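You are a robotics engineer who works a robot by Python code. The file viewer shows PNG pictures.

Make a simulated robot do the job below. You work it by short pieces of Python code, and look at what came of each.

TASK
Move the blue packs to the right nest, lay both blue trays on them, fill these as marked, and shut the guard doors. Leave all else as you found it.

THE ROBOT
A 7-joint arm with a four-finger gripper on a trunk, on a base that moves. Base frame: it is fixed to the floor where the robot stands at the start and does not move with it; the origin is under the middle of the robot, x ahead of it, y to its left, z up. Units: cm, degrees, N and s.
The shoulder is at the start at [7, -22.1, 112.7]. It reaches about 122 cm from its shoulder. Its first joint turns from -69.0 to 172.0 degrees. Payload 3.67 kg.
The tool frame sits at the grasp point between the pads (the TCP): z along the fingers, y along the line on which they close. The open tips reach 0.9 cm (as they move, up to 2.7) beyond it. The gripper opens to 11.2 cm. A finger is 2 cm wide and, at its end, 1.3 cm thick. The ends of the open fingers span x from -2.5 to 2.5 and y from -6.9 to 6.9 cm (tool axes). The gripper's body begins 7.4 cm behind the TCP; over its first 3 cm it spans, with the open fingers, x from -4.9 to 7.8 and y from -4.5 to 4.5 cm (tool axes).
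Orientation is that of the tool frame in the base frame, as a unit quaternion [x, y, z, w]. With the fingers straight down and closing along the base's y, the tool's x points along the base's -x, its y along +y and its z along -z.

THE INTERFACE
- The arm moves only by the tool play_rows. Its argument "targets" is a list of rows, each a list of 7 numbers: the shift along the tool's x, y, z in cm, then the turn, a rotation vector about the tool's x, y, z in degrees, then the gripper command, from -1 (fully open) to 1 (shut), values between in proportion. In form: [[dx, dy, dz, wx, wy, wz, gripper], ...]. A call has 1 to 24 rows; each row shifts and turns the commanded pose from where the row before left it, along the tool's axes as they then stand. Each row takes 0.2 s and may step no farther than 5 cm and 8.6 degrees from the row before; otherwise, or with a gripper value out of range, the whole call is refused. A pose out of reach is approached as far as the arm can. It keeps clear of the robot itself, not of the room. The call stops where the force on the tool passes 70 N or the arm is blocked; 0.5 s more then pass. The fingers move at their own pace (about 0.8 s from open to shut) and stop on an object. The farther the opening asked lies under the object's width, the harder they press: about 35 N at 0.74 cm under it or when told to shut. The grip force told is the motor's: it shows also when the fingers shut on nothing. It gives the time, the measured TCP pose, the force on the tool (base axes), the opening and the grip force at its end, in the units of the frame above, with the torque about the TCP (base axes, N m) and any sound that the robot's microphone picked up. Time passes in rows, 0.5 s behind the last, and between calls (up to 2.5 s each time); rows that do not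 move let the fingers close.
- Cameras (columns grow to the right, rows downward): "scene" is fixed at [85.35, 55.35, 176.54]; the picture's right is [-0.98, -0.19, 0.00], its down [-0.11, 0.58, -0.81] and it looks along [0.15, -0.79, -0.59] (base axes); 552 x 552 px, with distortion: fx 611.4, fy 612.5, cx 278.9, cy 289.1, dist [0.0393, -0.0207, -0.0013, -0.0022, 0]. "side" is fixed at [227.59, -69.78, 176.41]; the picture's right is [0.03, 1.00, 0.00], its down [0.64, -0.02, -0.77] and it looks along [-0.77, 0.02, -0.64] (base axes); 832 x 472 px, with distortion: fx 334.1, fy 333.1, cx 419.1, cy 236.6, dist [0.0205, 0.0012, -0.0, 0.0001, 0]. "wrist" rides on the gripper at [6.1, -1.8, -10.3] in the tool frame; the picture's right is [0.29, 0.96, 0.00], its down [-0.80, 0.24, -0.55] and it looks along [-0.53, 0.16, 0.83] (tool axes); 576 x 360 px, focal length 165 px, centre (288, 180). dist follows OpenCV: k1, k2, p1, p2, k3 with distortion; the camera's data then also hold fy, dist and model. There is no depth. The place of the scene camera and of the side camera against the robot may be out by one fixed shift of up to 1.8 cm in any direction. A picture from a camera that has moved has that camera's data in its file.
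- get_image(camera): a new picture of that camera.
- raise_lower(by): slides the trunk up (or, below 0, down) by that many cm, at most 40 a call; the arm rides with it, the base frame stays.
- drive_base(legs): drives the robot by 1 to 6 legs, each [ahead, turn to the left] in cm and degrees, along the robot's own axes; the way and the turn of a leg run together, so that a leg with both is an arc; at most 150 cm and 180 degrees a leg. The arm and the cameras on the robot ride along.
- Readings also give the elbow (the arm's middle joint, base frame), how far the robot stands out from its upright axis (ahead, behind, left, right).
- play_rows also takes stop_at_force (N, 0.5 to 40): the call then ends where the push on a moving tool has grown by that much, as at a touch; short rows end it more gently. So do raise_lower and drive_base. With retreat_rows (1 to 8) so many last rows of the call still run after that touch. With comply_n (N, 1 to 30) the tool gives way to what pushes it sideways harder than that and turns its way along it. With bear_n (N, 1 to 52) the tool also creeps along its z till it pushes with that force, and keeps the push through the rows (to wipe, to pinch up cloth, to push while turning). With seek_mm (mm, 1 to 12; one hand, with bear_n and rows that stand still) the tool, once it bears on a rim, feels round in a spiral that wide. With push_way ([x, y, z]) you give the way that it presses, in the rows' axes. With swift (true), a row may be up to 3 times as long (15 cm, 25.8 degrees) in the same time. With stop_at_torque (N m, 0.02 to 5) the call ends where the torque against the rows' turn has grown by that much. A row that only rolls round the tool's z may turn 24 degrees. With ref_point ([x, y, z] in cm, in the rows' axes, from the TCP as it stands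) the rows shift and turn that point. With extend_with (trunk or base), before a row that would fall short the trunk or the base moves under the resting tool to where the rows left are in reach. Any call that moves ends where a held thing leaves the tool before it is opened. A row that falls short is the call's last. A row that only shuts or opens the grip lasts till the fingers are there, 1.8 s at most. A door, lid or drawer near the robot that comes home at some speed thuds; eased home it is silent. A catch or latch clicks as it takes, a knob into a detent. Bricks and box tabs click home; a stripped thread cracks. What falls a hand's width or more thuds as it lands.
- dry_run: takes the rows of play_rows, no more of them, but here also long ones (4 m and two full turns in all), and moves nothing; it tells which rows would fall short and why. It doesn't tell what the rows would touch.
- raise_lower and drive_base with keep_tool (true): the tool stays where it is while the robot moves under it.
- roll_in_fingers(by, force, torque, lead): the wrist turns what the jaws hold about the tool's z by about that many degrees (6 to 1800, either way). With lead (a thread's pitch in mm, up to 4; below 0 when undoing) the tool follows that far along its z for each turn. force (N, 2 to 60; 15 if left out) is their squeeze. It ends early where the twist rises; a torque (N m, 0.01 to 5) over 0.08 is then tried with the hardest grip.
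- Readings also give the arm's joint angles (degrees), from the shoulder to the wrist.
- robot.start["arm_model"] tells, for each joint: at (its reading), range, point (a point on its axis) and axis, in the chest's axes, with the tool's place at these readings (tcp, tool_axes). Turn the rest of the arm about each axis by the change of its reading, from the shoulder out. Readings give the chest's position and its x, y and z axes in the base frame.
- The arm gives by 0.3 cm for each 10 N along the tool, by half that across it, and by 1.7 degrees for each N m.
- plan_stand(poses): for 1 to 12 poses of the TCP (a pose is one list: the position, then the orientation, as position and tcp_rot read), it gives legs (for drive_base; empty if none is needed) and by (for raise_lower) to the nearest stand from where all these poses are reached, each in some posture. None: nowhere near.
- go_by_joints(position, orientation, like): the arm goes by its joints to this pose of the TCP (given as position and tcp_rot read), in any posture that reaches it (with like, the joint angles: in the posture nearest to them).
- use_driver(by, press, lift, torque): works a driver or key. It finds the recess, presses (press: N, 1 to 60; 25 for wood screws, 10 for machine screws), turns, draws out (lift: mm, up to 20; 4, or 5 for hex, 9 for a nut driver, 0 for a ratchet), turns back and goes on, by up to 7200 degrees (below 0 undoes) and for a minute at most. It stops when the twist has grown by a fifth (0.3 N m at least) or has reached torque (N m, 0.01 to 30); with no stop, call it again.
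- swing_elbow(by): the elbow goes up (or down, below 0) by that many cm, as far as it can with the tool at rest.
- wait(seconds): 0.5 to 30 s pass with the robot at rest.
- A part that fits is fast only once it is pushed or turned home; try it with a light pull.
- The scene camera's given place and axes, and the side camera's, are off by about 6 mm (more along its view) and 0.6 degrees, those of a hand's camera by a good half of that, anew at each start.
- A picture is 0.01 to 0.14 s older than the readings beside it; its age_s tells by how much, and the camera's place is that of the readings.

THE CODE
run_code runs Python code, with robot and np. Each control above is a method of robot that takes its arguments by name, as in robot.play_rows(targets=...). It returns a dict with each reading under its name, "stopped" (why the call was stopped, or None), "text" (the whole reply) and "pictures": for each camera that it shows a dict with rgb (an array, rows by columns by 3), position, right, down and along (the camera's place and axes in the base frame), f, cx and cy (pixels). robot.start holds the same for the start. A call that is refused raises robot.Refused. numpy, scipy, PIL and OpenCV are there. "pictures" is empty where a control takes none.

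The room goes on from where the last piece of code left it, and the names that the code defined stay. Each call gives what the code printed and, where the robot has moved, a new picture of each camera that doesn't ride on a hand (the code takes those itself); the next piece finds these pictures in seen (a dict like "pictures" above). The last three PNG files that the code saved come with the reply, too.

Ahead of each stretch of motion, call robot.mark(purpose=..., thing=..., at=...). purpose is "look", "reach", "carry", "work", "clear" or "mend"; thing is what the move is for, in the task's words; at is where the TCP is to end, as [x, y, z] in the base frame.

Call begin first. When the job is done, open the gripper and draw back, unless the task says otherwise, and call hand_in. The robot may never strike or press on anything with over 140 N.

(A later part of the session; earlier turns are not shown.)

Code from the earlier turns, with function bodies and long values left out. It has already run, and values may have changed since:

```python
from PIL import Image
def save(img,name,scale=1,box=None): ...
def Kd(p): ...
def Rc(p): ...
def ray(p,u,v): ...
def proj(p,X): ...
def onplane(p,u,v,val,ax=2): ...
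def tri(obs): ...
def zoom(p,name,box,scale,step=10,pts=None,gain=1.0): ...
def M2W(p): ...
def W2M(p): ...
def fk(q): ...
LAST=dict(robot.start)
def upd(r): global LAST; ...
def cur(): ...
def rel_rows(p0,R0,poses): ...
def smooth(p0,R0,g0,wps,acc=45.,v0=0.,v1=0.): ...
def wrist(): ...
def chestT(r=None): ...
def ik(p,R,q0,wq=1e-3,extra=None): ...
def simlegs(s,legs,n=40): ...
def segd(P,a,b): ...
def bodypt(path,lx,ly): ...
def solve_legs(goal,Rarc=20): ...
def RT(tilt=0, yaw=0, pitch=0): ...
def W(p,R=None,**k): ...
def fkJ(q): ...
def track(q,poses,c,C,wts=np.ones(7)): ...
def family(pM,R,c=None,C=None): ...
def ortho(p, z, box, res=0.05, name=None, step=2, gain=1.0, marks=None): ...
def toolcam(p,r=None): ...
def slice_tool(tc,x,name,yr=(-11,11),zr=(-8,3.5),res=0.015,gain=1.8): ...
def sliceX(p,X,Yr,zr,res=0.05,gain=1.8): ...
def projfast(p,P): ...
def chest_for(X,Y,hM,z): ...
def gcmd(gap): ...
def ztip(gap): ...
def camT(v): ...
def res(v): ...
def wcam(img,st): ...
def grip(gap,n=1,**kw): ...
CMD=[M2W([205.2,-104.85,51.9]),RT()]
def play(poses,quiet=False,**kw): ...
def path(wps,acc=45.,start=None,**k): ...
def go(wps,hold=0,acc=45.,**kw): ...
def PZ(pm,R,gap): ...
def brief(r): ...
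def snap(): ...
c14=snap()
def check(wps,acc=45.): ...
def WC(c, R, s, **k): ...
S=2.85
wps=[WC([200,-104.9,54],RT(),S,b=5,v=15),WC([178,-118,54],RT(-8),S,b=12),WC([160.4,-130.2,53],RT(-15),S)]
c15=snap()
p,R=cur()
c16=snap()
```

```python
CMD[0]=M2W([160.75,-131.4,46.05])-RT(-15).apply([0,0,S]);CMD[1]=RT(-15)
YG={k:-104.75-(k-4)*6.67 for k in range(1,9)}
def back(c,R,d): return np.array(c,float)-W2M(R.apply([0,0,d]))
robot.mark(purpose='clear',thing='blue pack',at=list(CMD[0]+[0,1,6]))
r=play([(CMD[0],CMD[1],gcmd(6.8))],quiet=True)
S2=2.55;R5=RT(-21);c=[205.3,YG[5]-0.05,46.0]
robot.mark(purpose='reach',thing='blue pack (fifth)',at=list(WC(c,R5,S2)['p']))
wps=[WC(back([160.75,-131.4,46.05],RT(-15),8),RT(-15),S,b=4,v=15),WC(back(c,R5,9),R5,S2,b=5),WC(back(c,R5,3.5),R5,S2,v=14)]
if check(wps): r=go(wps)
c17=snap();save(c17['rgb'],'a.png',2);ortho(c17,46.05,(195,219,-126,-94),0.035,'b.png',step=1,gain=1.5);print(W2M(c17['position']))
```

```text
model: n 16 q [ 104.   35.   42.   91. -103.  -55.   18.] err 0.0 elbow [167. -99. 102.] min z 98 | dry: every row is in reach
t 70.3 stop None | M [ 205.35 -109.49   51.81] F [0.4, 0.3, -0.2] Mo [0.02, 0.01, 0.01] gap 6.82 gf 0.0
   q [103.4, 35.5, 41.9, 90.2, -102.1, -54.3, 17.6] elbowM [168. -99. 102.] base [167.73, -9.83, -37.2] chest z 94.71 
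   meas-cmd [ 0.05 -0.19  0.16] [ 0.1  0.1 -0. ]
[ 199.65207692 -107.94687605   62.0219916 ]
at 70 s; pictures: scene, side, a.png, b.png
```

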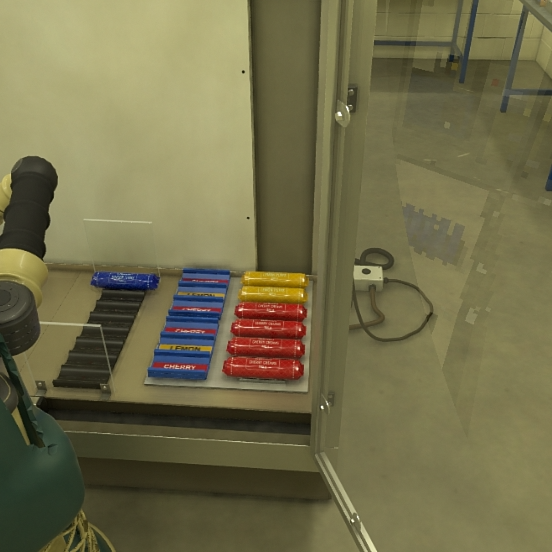

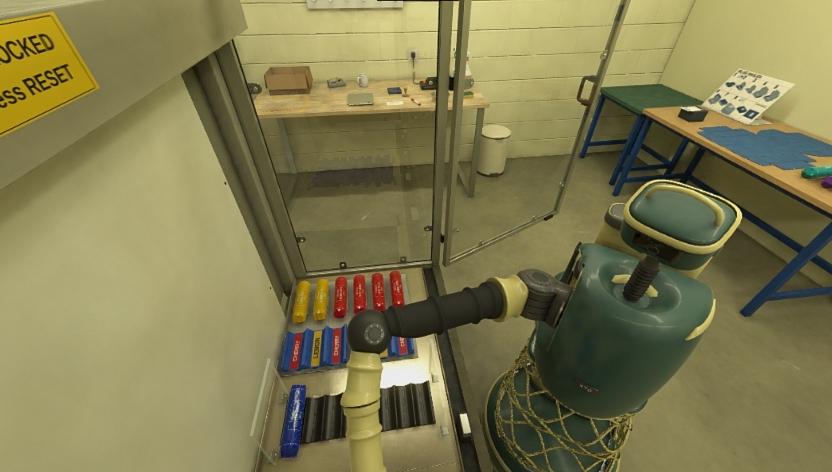

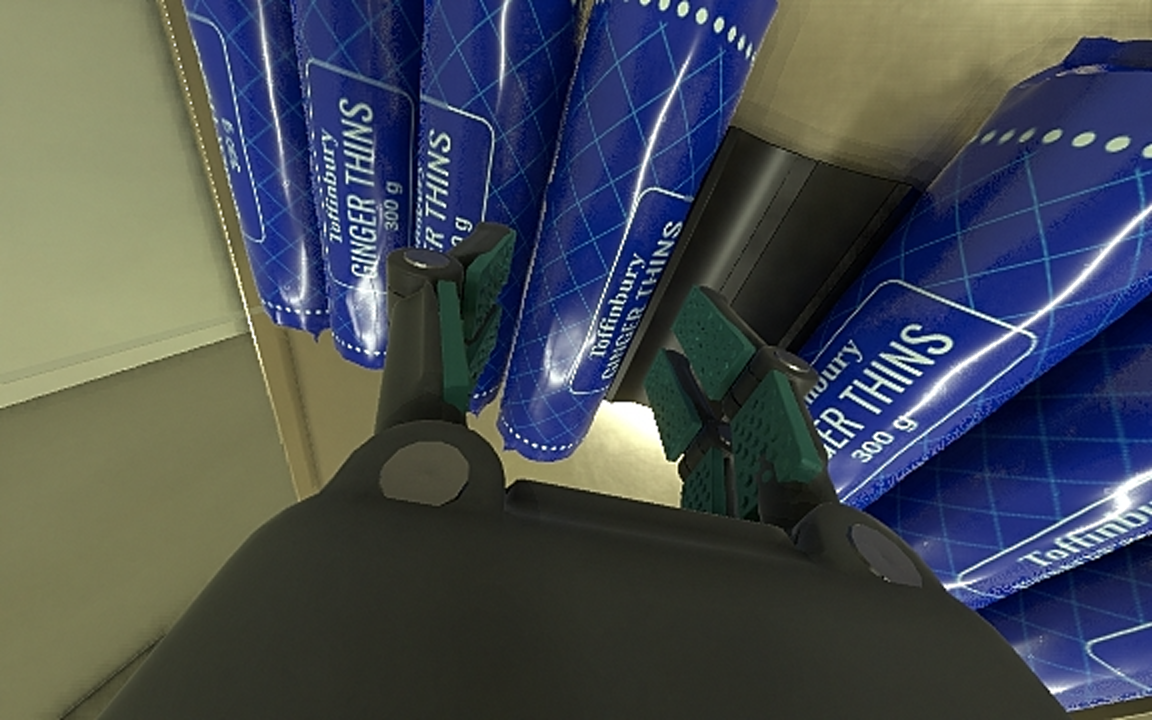

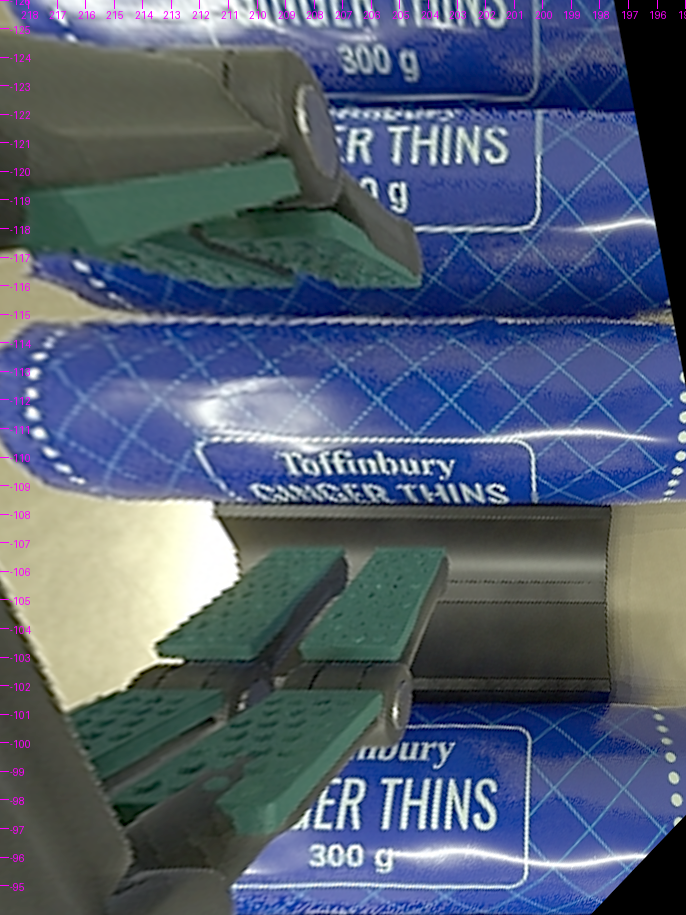

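```python
CMD[0]=CMD[0]+M2W([0,-0.08,0.07])
r=go([WC(c,R5,S2,v=6)],acc=15)
if abs(r['wrist_force'][2])<15:
    r=play([(CMD[0],CMD[1],gcmd(5.6))])
c18=snap();save(c18['rgb'],'a.png',2)
```

```text
t 71.6 stop None | M [ 205.45 -110.6    48.58] F [0.3, -0.8, 1.1] Mo [0.01, -0.01, 0.0] gap 6.82 gf 0.1
   q [100.7, 34.2, 41.0, 86.9, -102.4, -51.8, 17.3] elbowM [169. -99. 100.] base [167.73, -9.83, -37.2] chest z 94.71 
   meas-cmd [ 0.15 -0.04  0.2 ] [-0.1  0.1 -0.2]
t 72.6 stop None | M [ 205.52 -110.51   48.68] F [1.9, 0.5, 1.3] Mo [-0.06, 0.11, 0.06] gap 6.09 gf 19.3
   q [100.4, 34.7, 42.0, 87.0, -103.0, -52.4, 17.2] elbowM [169. -99. 100.] base [167.73, -9.83, -37.2] chest z 94.66 {'mean force': [-0.12, 0.38, 2.07]}
   meas-cmd [0.22 0.04 0.3 ] [-0.1 -0.1 -0.2]
at 73 s; pictures: scene, side, a.png
```

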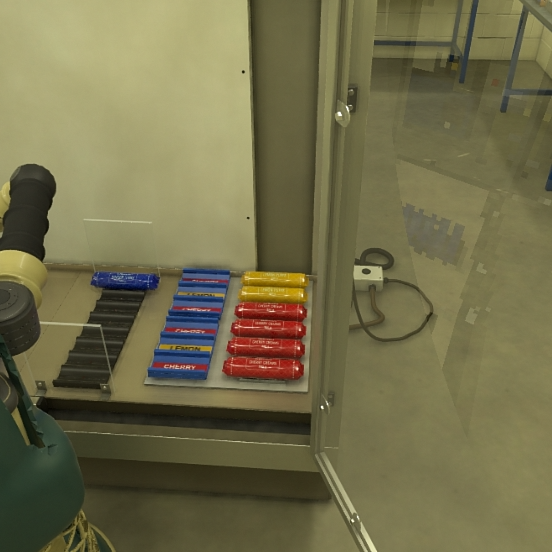

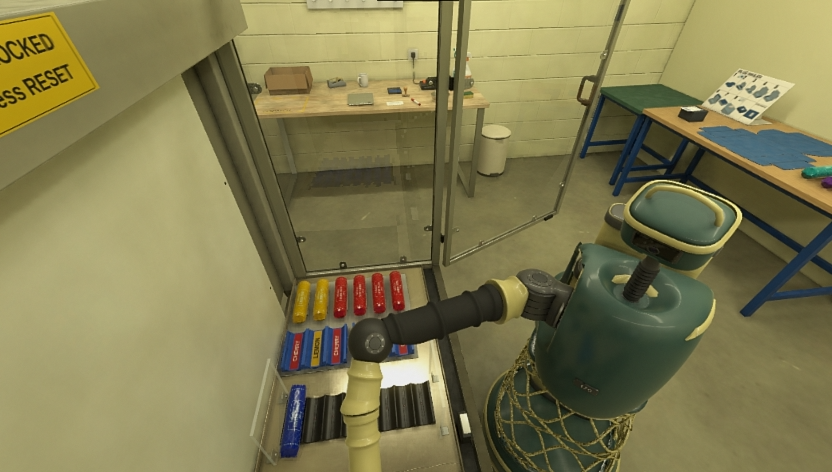

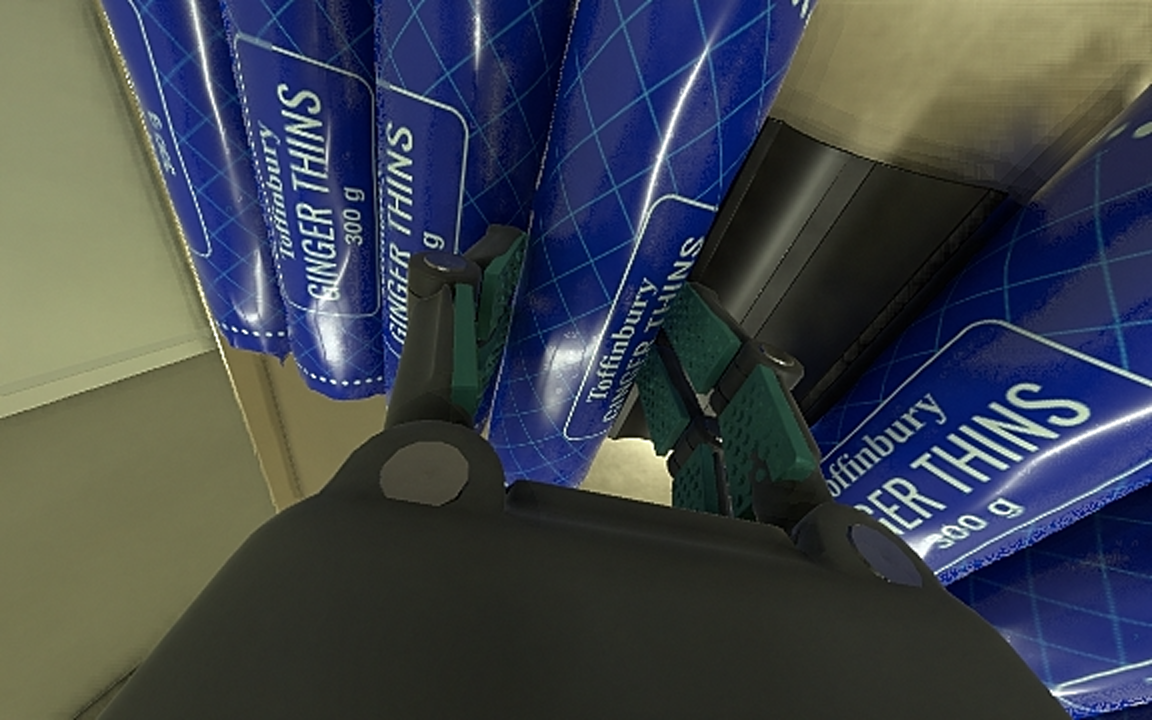

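```python
CMD[0]=CMD[0]+M2W([0.15,0,0.15])
def held_s(c):
    return float(CMD[1].inv().apply(M2W(c)-CMD[0])[2])
def carry_wps(c0,c1,R0,R1,s,lift=8):
    return [WC(back(c0,R0,lift/np.cos(np.radians(21))*0.98),R0,s,b=4.5,v=16),WC(back(c1,R1,lift/np.cos(np.radians(21))*0.98),R1,s,b=4.5),WC(back(c1,R1,2),R1,s,v=14,b=1),WC(c1,R1,s,v=5)]
c0=[205.45,YG[5]-0.05,46.0];s=held_s(c0);print('s',s)
c1=[161.1,YG[7]+0.05,45.95]
robot.mark(purpose='carry',thing='blue pack (to the right nest)',at=list(WC(c1,R5,s)['p']))
wps=carry_wps(c0,c1,R5,R5,s)
if check(wps): r=go(wps)
c19=snap();save(c19['rgb'],'a.png',2)
```

```text
s 2.6900370639745783
model: n 17 q [ 121.   78.   22.   97. -113.  -45.  -12.] err 0.0 elbow [130. -94.  98.] min z 95 | dry: every row is in reach
t 74.3 stop stopped in row 7: the held thing left the tool; the commanded pose is now the measured one | M [ 197.01 -109.91   56.78] F [0.2, 0.1, 1.5] Mo [-0.02, 0.0, 0.0] gap 5.52 gf 0.0
   q [111.5, 44.7, 38.0, 100.6, -105.0, -55.5, 17.0] elbowM [ 158. -100.  106.] base [167.73, -9.82, -37.2] chest z 94.62 
   meas-cmd [0. 0. 0.] [0. 0. 0.]
at 75 s; pictures: scene, side, a.png
```

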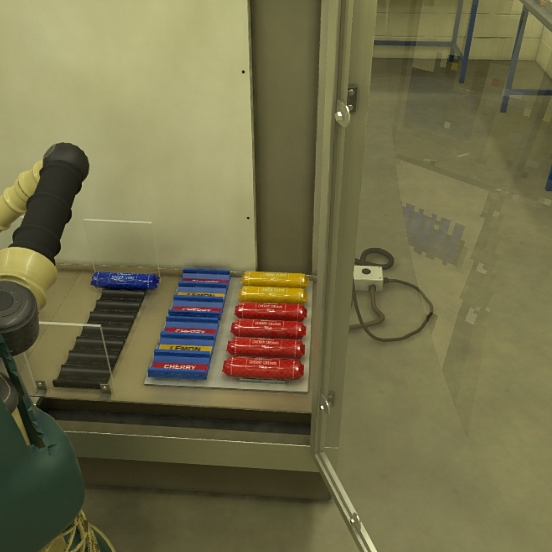

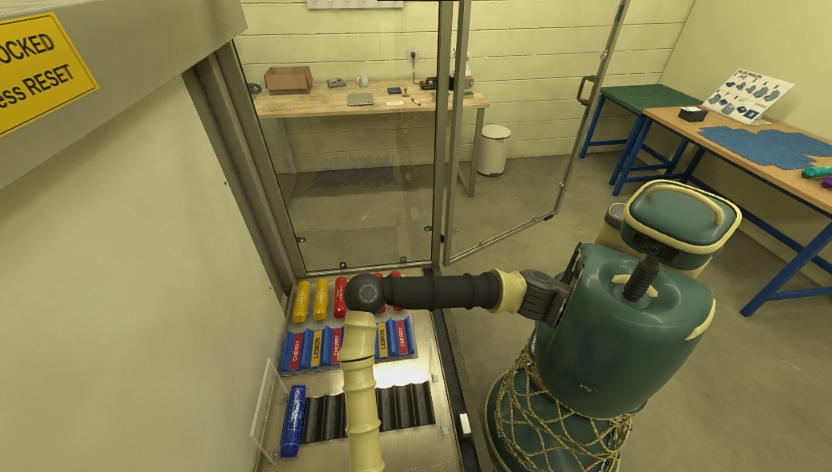

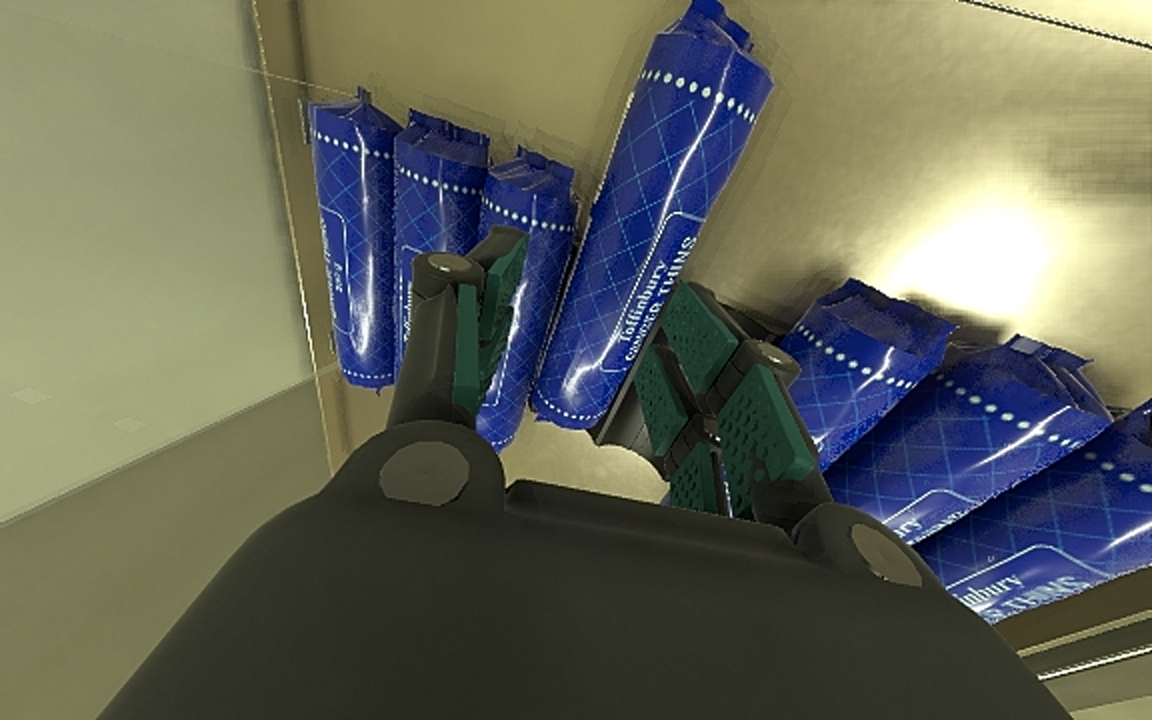

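```python
zoom(c14,'a.png',(220,0,420,250),4,gain=1.8);A=np.array(Image.open('a.png'))
zoom(c18,'a.png',(220,0,420,250),4,gain=1.8);B=np.array(Image.open('a.png'))
Image.fromarray(np.hstack([A,B])).save('a.png')
ortho(c19,46.05,(180,219,-138,-90),0.045,'b.png',step=2,gain=1.5);print(W2M(c19['position']));print(r['text'])
```

```text
[ 191.27990683 -108.3077032    66.96132334]
clock: 74.3
position: [207.73, -87.99, 56.78]
tcp_rot: [-0.053, 0.981, -0.184, 0.011]
wrist_force: [0.2, 0.1, 1.5]
moment: [-0.02, 0.0, 0.0]
finger_gap: 5.52
finger_force: 0.0
joint angles: [111.5, 44.7, 38.0, 100.6, -105.0, -55.5, 17.0]
elbow: [168.2, -81.91, 106.4]
joints allow a turn about the tool's z of: [160.0, -190.0]
trunk travel left (down, up): [-39.7, 44.3]
robot x, y, heading: [167.73, -9.82, -37.2]
stands out: [84.1, 28.0, 30.0, 66.9]
chest position: [167.94, -9.64, 94.62]
chest axes: [[0.7953, -0.6062, 0.0015], [0.6062, 0.7953, -0.0011], [-0.0005, 0.0018, 1.0]]
stopped in row 7: the held thing left the tool; the commanded pose is now the measured one
at 75 s; pictures: a.png, b.png
```

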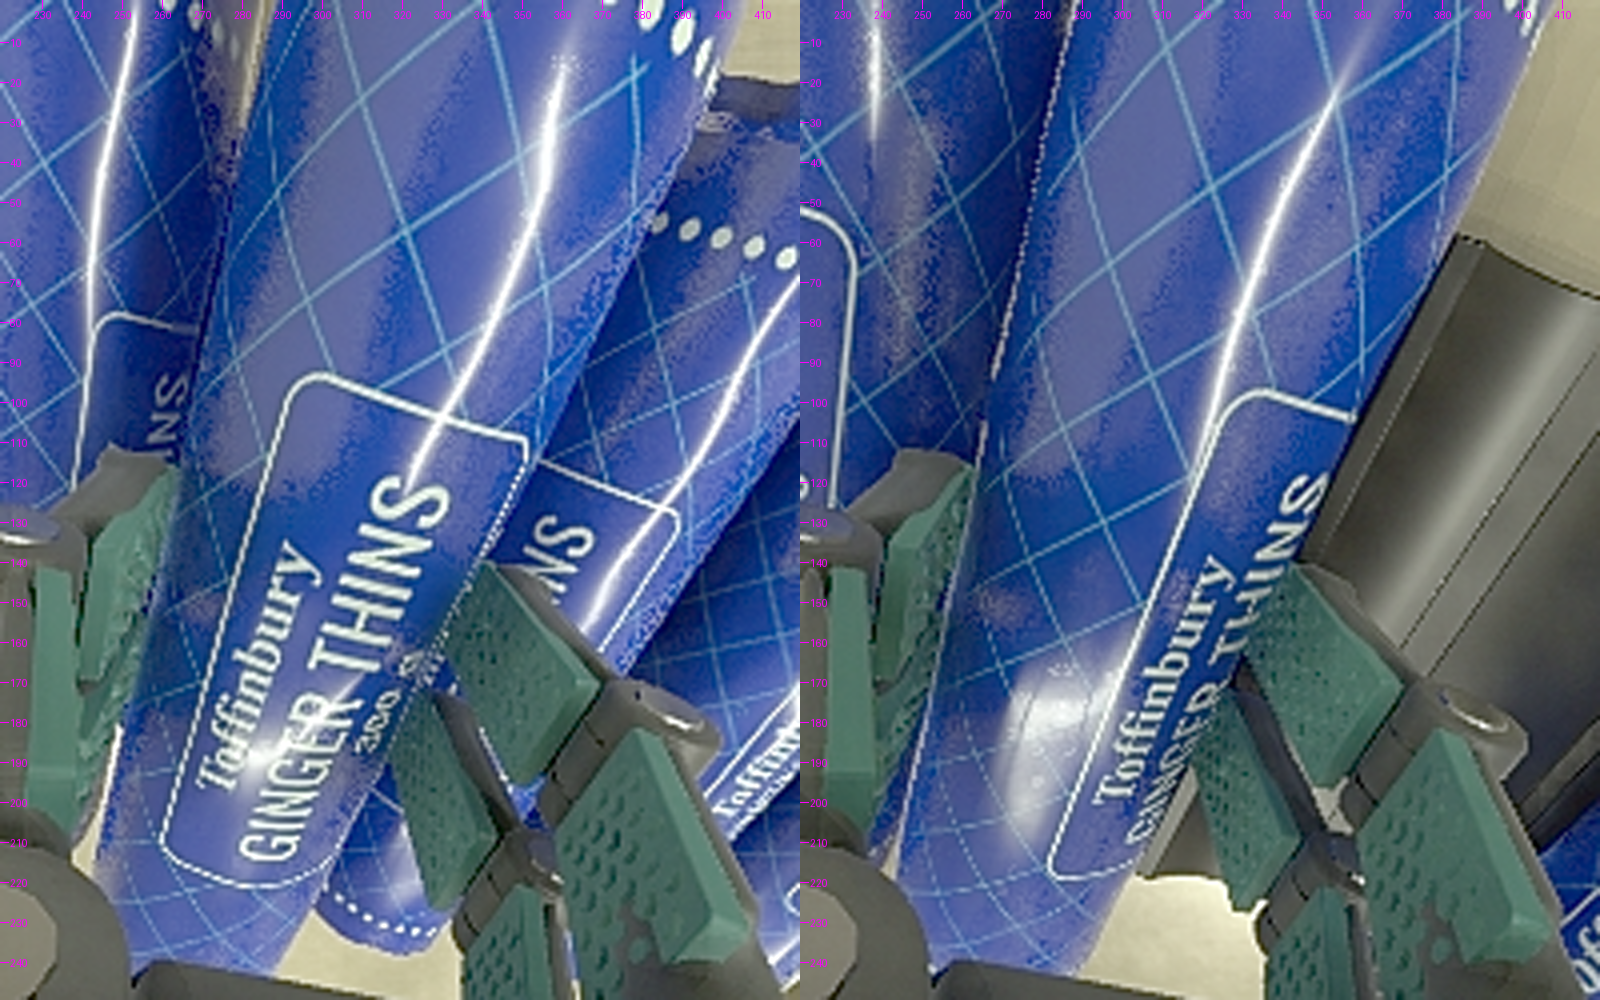

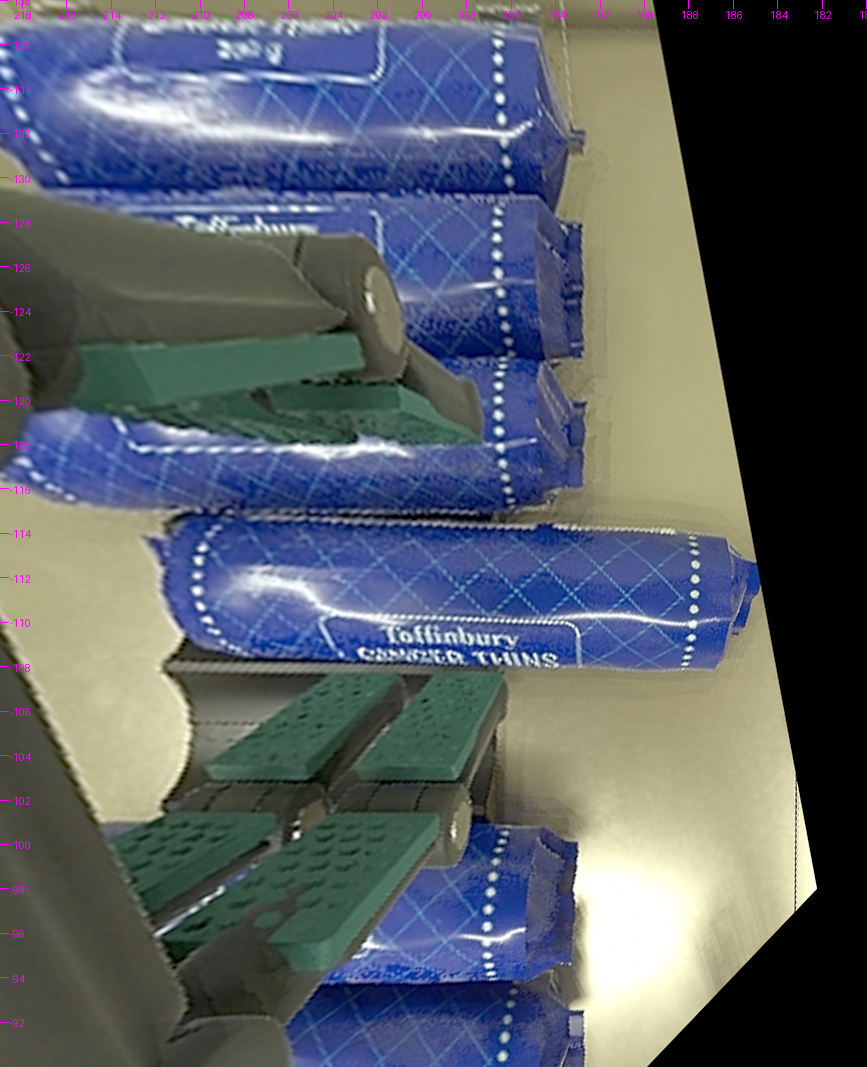

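```python
c20=snap();save(c20['rgb'],'a.png',2)
ortho(c20,46.05,(180,219,-138,-90),0.045,'b.png',step=1,gain=1.5);
```

```text
at 75 s; pictures: a.png, b.png
```

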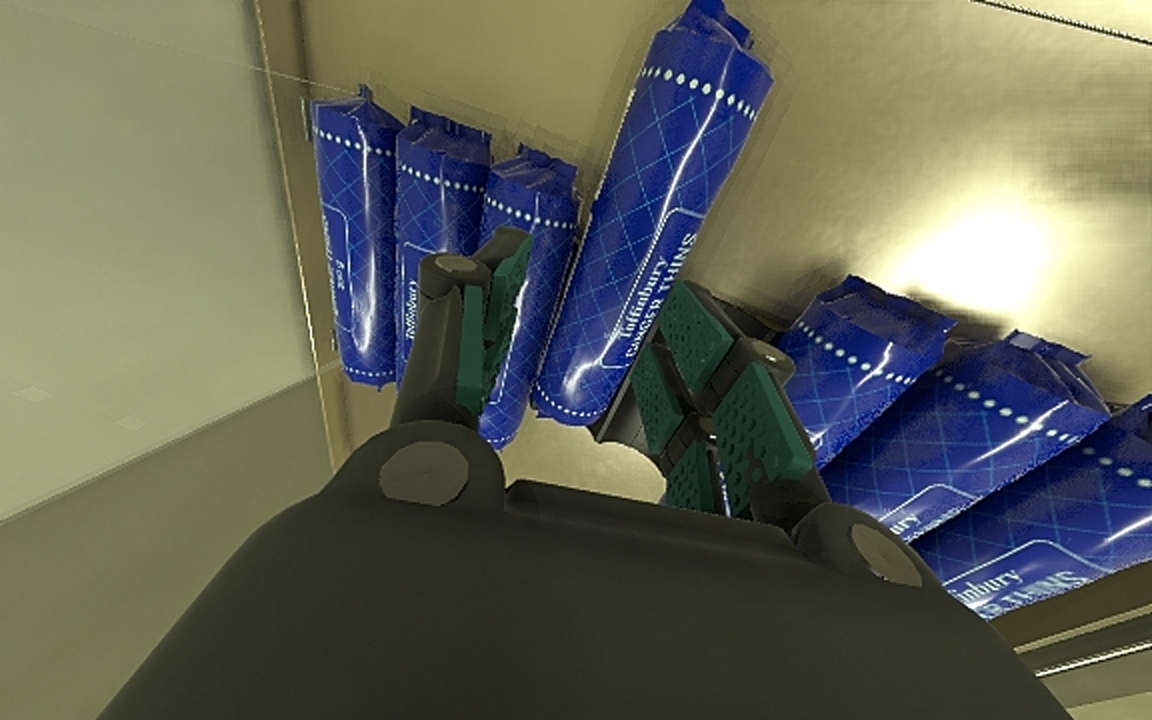

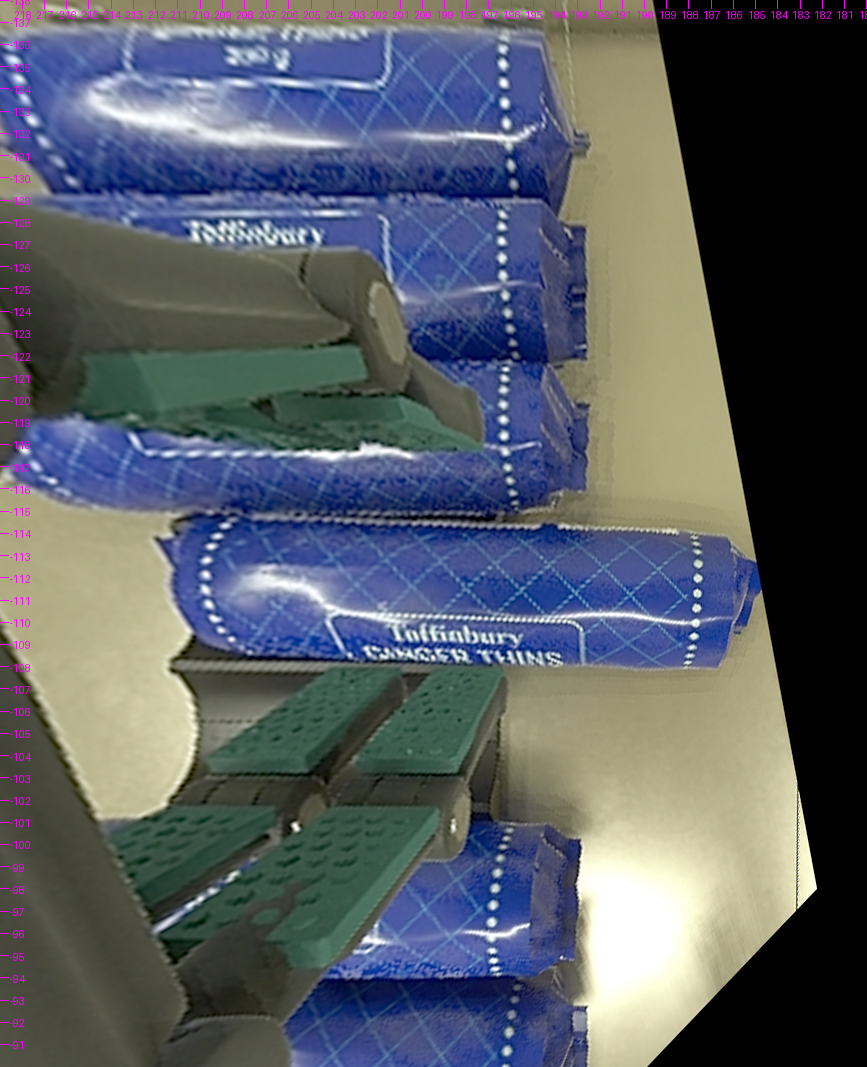

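```python
CMD[0]=CMD[0]+M2W([0.15,0,0])
def pick_rows(X,Yg,sg,R,zf=47.8):
    # Yg: groove centre; sg=+1 when the free side is +Y
    Y0=Yg+sg*0.7
    L=[(50.2,0,6.8),(49.5,0.03,6.8),(49.3,0.3,6.8),(49.2,0.55,6.8),(48.8,0.52,6.8),(48.25,0.45,6.8),(zf,0.38,6.8),(zf,0.3,6.8)]
    return [PZ([X,Y0+sg*d,z],R,g) for z,d,g in L],[PZ([X,Y0+sg*0.12,zf],R,5.55)]*2
R=RT(0,-1.5)
robot.mark(purpose='mend',thing='blue pack (slipped, gripped again)',at=list(M2W([198.2,-110.6,47.8])))
ap=path([W([198.2,-110.7,54.5],R,g=gcmd(6.8),b=2,v=18),W([198.2,-110.7,51.2],R,v=10)],v1=6)
dn,cl=pick_rows(198.2,-111.4,1,R)
r=play(ap+dn)
c21=snap();save(c21['rgb'],'a.png',2)
```

```text
t 78.3 stop None | M [ 198.16 -110.8    47.6 ] F [2.4, -6.5, 1.9] Mo [-0.15, -0.04, 0.03] gap 6.82 gf 3.4
   q [98.6, 44.2, 45.6, 84.6, -78.3, -52.5, -8.4] elbowM [ 161. -100.   98.] base [167.73, -9.83, -37.2] chest z 95.07 
   meas-cmd [-0.04 -0.4  -0.2 ] [-0.2 -0.2  0.5]
at 79 s; pictures: scene, side, a.png
```

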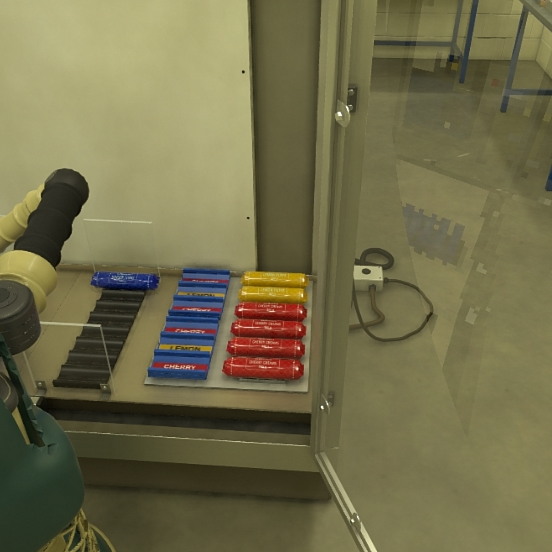

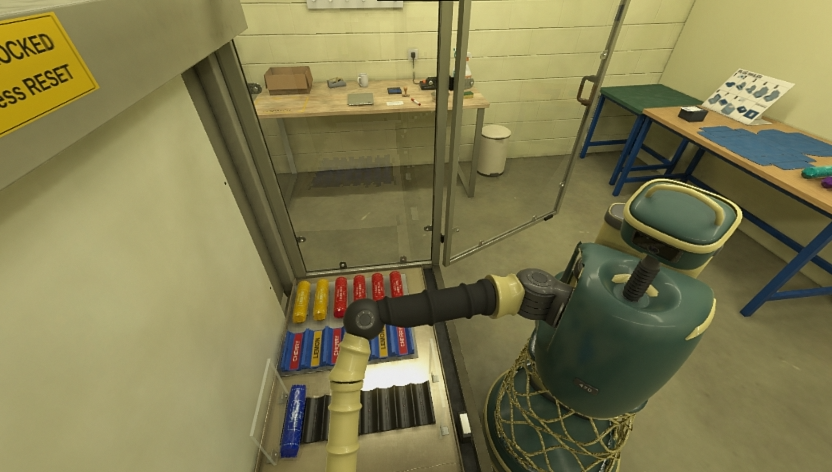

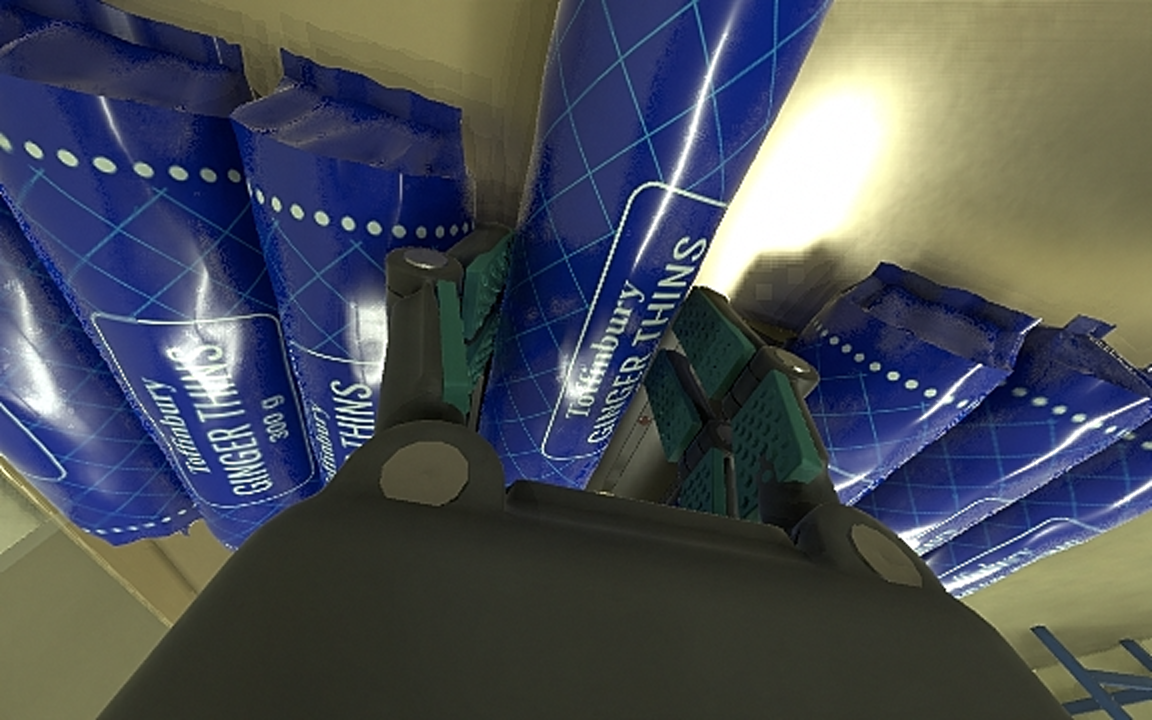

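```python
r=play(cl)
c22=snap()
robot.mark(purpose='carry',thing='blue pack (to the right nest)',at=list(M2W([161.3,YG[7]+0.85,48])))
r=go([W([198.2,-110.6,52],R,b=2.5,v=10),W([191,-110.6,52.3],RT(),v=14)])
c23=snap()
zoom(c22,'a.png',(220,0,420,250),4,gain=1.8);A=np.array(Image.open('a.png'))
zoom(c23,'a.png',(220,0,420,250),4,gain=1.8);B=np.array(Image.open('a.png'))
Image.fromarray(np.hstack([A,B])).save('a.png')
```

```text
t 79.0 stop None | M [ 197.98 -110.99   47.5 ] F [-0.1, -4.3, 2.7] Mo [-0.14, -0.01, 0.05] gap 6.2 gf 22.0
   q [98.4, 44.2, 45.8, 84.1, -77.6, -52.7, -8.7] elbowM [ 161. -101.   98.] base [167.73, -9.83, -37.2] chest z 95.09 
   meas-cmd [-0.22 -0.41 -0.3 ] [ 0.1 -0.2 -0.2]
t 80.6 stop None | M [ 190.73 -110.58   51.97] F [0.4, 0.2, -2.9] Mo [-0.01, 0.0, 0.01] gap 6.2 gf 28.0
   q [105.6, 52.9, 42.9, 93.2, -80.2, -55.3, -10.3] elbowM [ 152. -100.  101.] base [167.73, -9.83, -37.2] chest z 94.59 
   meas-cmd [-0.27  0.02 -0.33] [ 0.6 -0.2 -0. ]
at 81 s; pictures: scene, side, a.png
```

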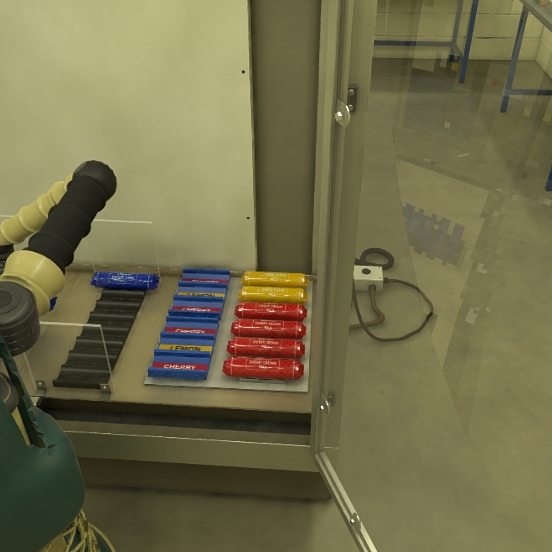

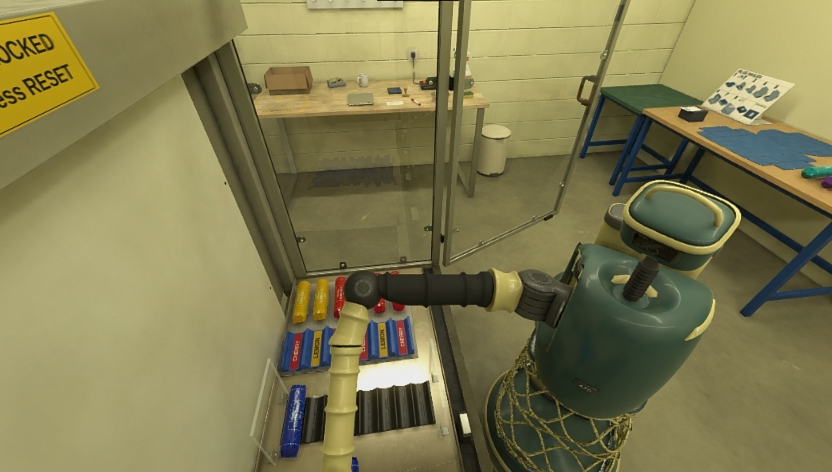

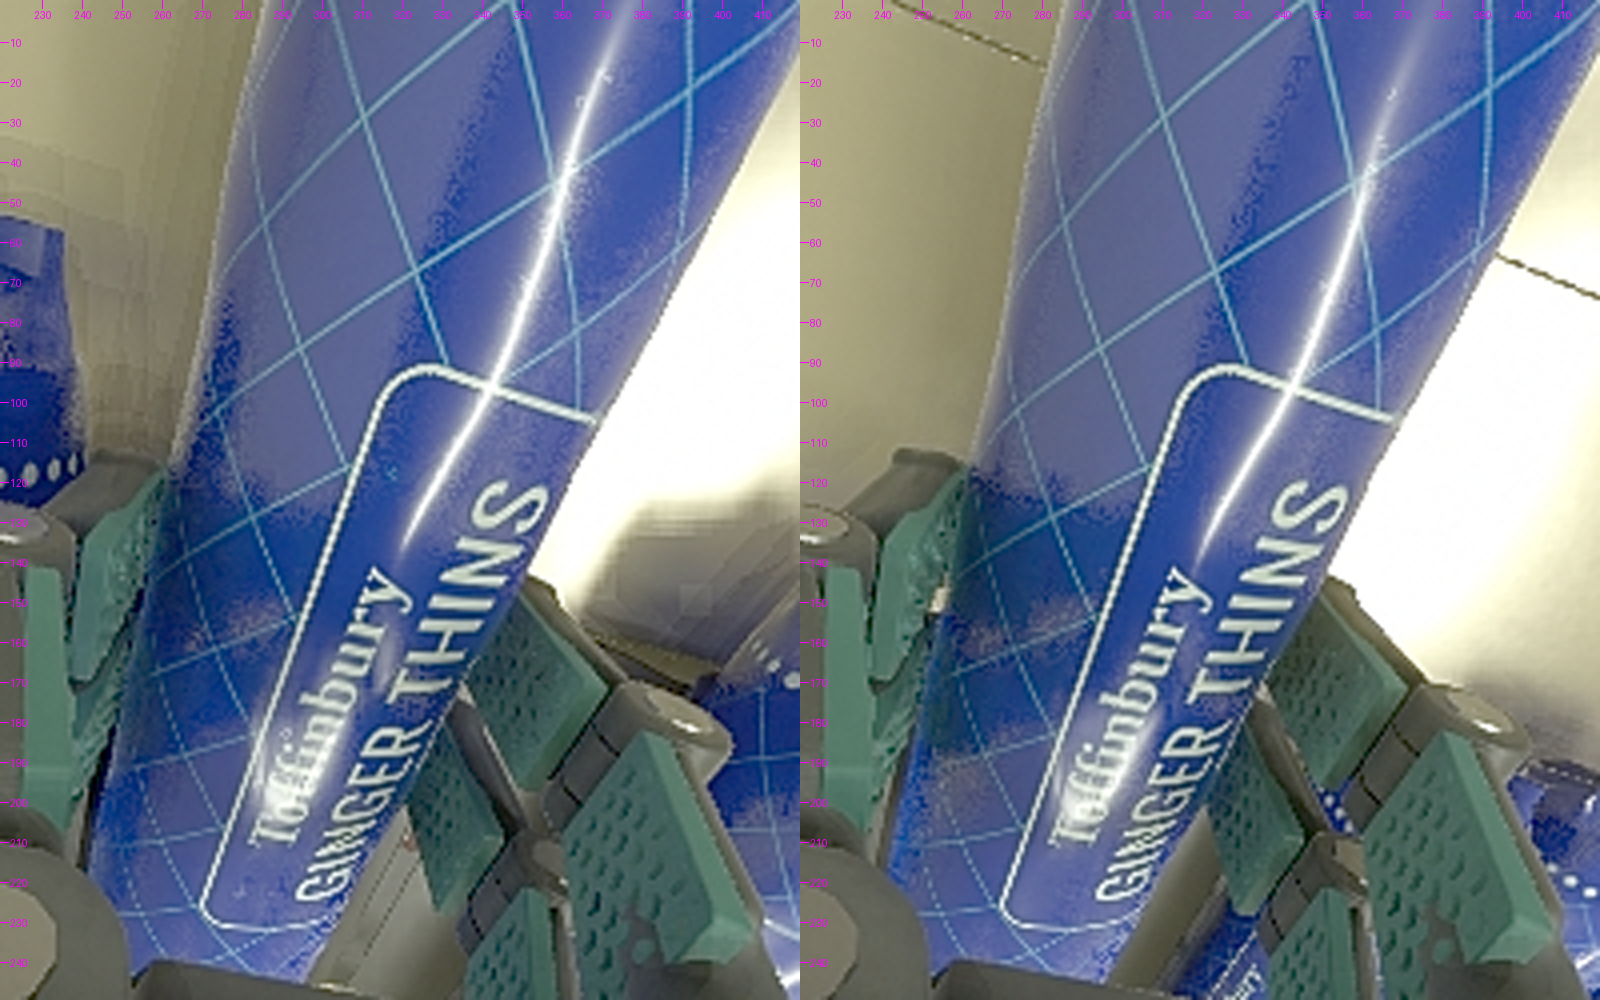

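```python
CMD[0]=CMD[0]+M2W([-0.22,0,-0.27])
YR={k:-104.7-(k-4)*6.665 for k in range(1,9)}
Yp=YR[7]+0.85
wps=[W([178,-110.8,52.5],RT(),b=8),W([161.1,Yp+0.3,52.5],b=3),W([161.1,Yp,49.2],v=12,b=1),W([161.1,Yp,47.9],v=5)]
if check(wps): r=go(wps)
c24=snap();save(c24['rgb'],'a.png',2)
```

```text
model: n 11 q [109.  75.  36.  84. -80. -55. -40.] err 0.0 elbow [133. -95.  97.] min z 97 | dry: every row is in reach
t 84.0 stop None | M [ 161.25 -123.91   47.93] F [0.0, 0.8, -3.7] Mo [0.04, 0.01, 0.02] gap 6.2 gf 27.8
   q [110.8, 74.8, 34.5, 85.0, -80.4, -55.8, -38.9] elbowM [133. -95.  98.] base [167.73, -9.83, -37.2] chest z 94.75 
   meas-cmd [ 0.15 -0.06  0.03] [ 0.5  0.  -0.1]
at 85 s; pictures: scene, side, a.png
```

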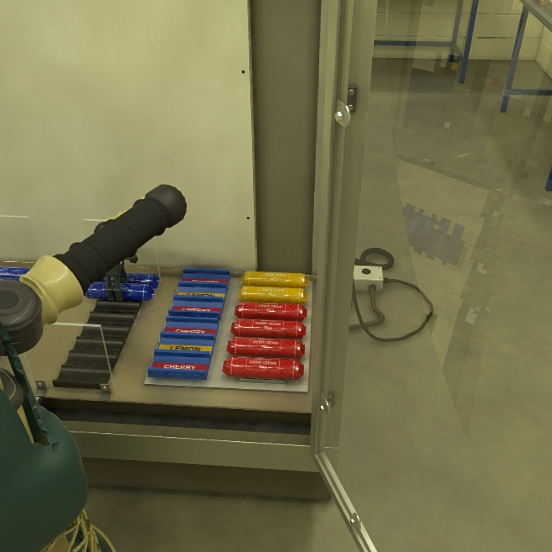

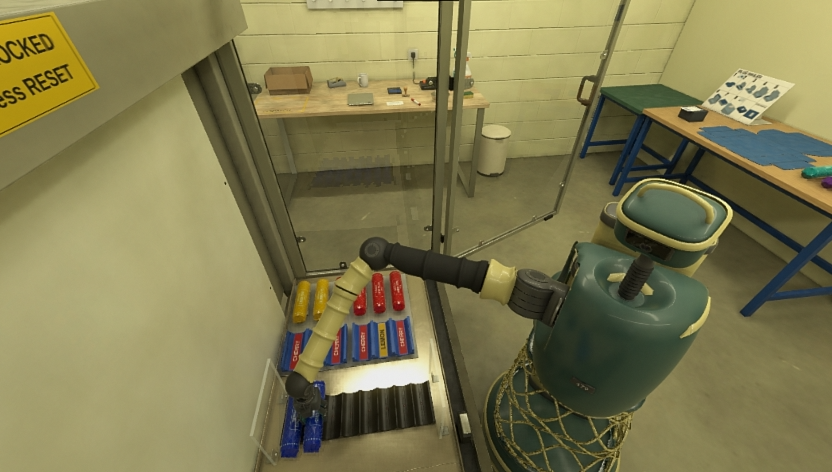

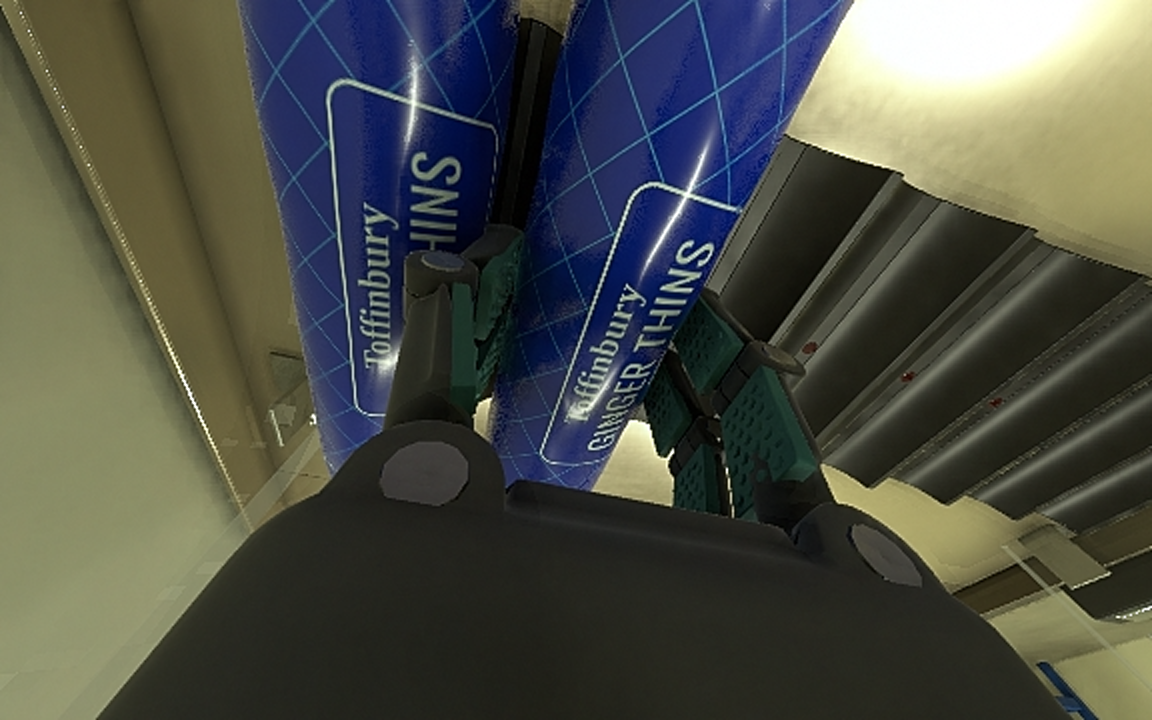

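```python
R=RT()
def release_rows(X,Yp,sg,z,R):
    return [PZ([X,Yp-sg*0.1,z],R,5.55),PZ([X,Yp+sg*0.05,z],R,6.75),PZ([X,Yp+sg*0.1,z+0.2],R,6.75)]
def pick_rows(X,Yg,sg,R,zf=47.55):
    Y0=Yg+sg*0.65
    L=[(50.1,0,6.8),(49.35,0.03,6.8),(49.15,0.3,6.8),(49.05,0.5,6.8),(48.6,0.48,6.8),(48.0,0.4,6.8),(zf,0.3,6.8)]
    return [PZ([X,Y0+sg*d,z],R,g) for z,d,g in L],[PZ([X,Y0+sg*0.03,zf],R,5.6)]*2
robot.mark(purpose='clear',thing='blue pack',at=list(M2W([161.1,Yp,53.5])))
r=play(release_rows(161.1,Yp,1,47.7,R)+path([W([161.1,Yp+0.1,51.5],R,v=9)],start=(M2W([161.1,Yp+0.1,47.9]),R,gcmd(6.75)),v1=10))
c25=snap();save(c25['rgb'],'a.png',2)
Xp=205.0;Yg=YG[6]
robot.mark(purpose='reach',thing='blue pack (sixth)',at=list(M2W([Xp,Yg+0.7,47.55])))
ap=path([W([161.1,Yp+0.1,55.5],R,b=3.5,v=18),W([Xp,Yg+0.65,55.5],R,g=gcmd(6.8),b=3.5),W([Xp,Yg+0.65,51.1],R,v=11)],v1=6)
dn,cl=pick_rows(Xp,Yg,1,R);print(len(ap+dn))
r=play(ap+dn)
if abs(r['wrist_force'][2])<12: r=play(cl)
c26=snap();save(c26['rgb'],'b.png',2)
```

```text
t 86.4 stop None | M [ 161.22 -123.92   51.37] F [-0.7, 0.4, 0.5] Mo [-0.01, -0.01, -0.01] gap 6.78 gf 0.1
   q [112.3, 77.4, 37.8, 86.3, -82.4, -60.4, -38.9] elbowM [131. -95.  97.] base [167.73, -9.83, -37.2] chest z 95.04 
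   meas-cmd [ 0.12 -0.17 -0.13] [ 0.5 -0.1 -0.1]
20
t 90.7 stop None | M [ 205.09 -117.51   47.48] F [0.7, -4.8, -0.4] Mo [0.02, -0.06, -0.04] gap 6.83 gf 3.4
   q [94.2, 35.3, 47.6, 65.6, -67.5, -55.8, -21.3] elbowM [168. -99.  95.] base [167.73, -9.83, -37.2] chest z 94.81 
   meas-cmd [ 0.09 -0.37 -0.07] [-0.1 -0.1 -0.2]
t 91.8 stop None | M [ 205.14 -117.78   47.67] F [0.6, -6.5, 2.8] Mo [-0.14, 0.28, 0.3] gap 6.24 gf 27.4
   q [94.0, 35.3, 47.7, 65.1, -67.3, -55.8, -21.9] elbowM [169. -99.  95.] base [167.73, -9.83, -37.2] chest z 94.82 
   meas-cmd [ 0.14 -0.37  0.12] [-0.1 -0.2 -0.1]
at 92 s; pictures: scene, side, a.png, b.png
```

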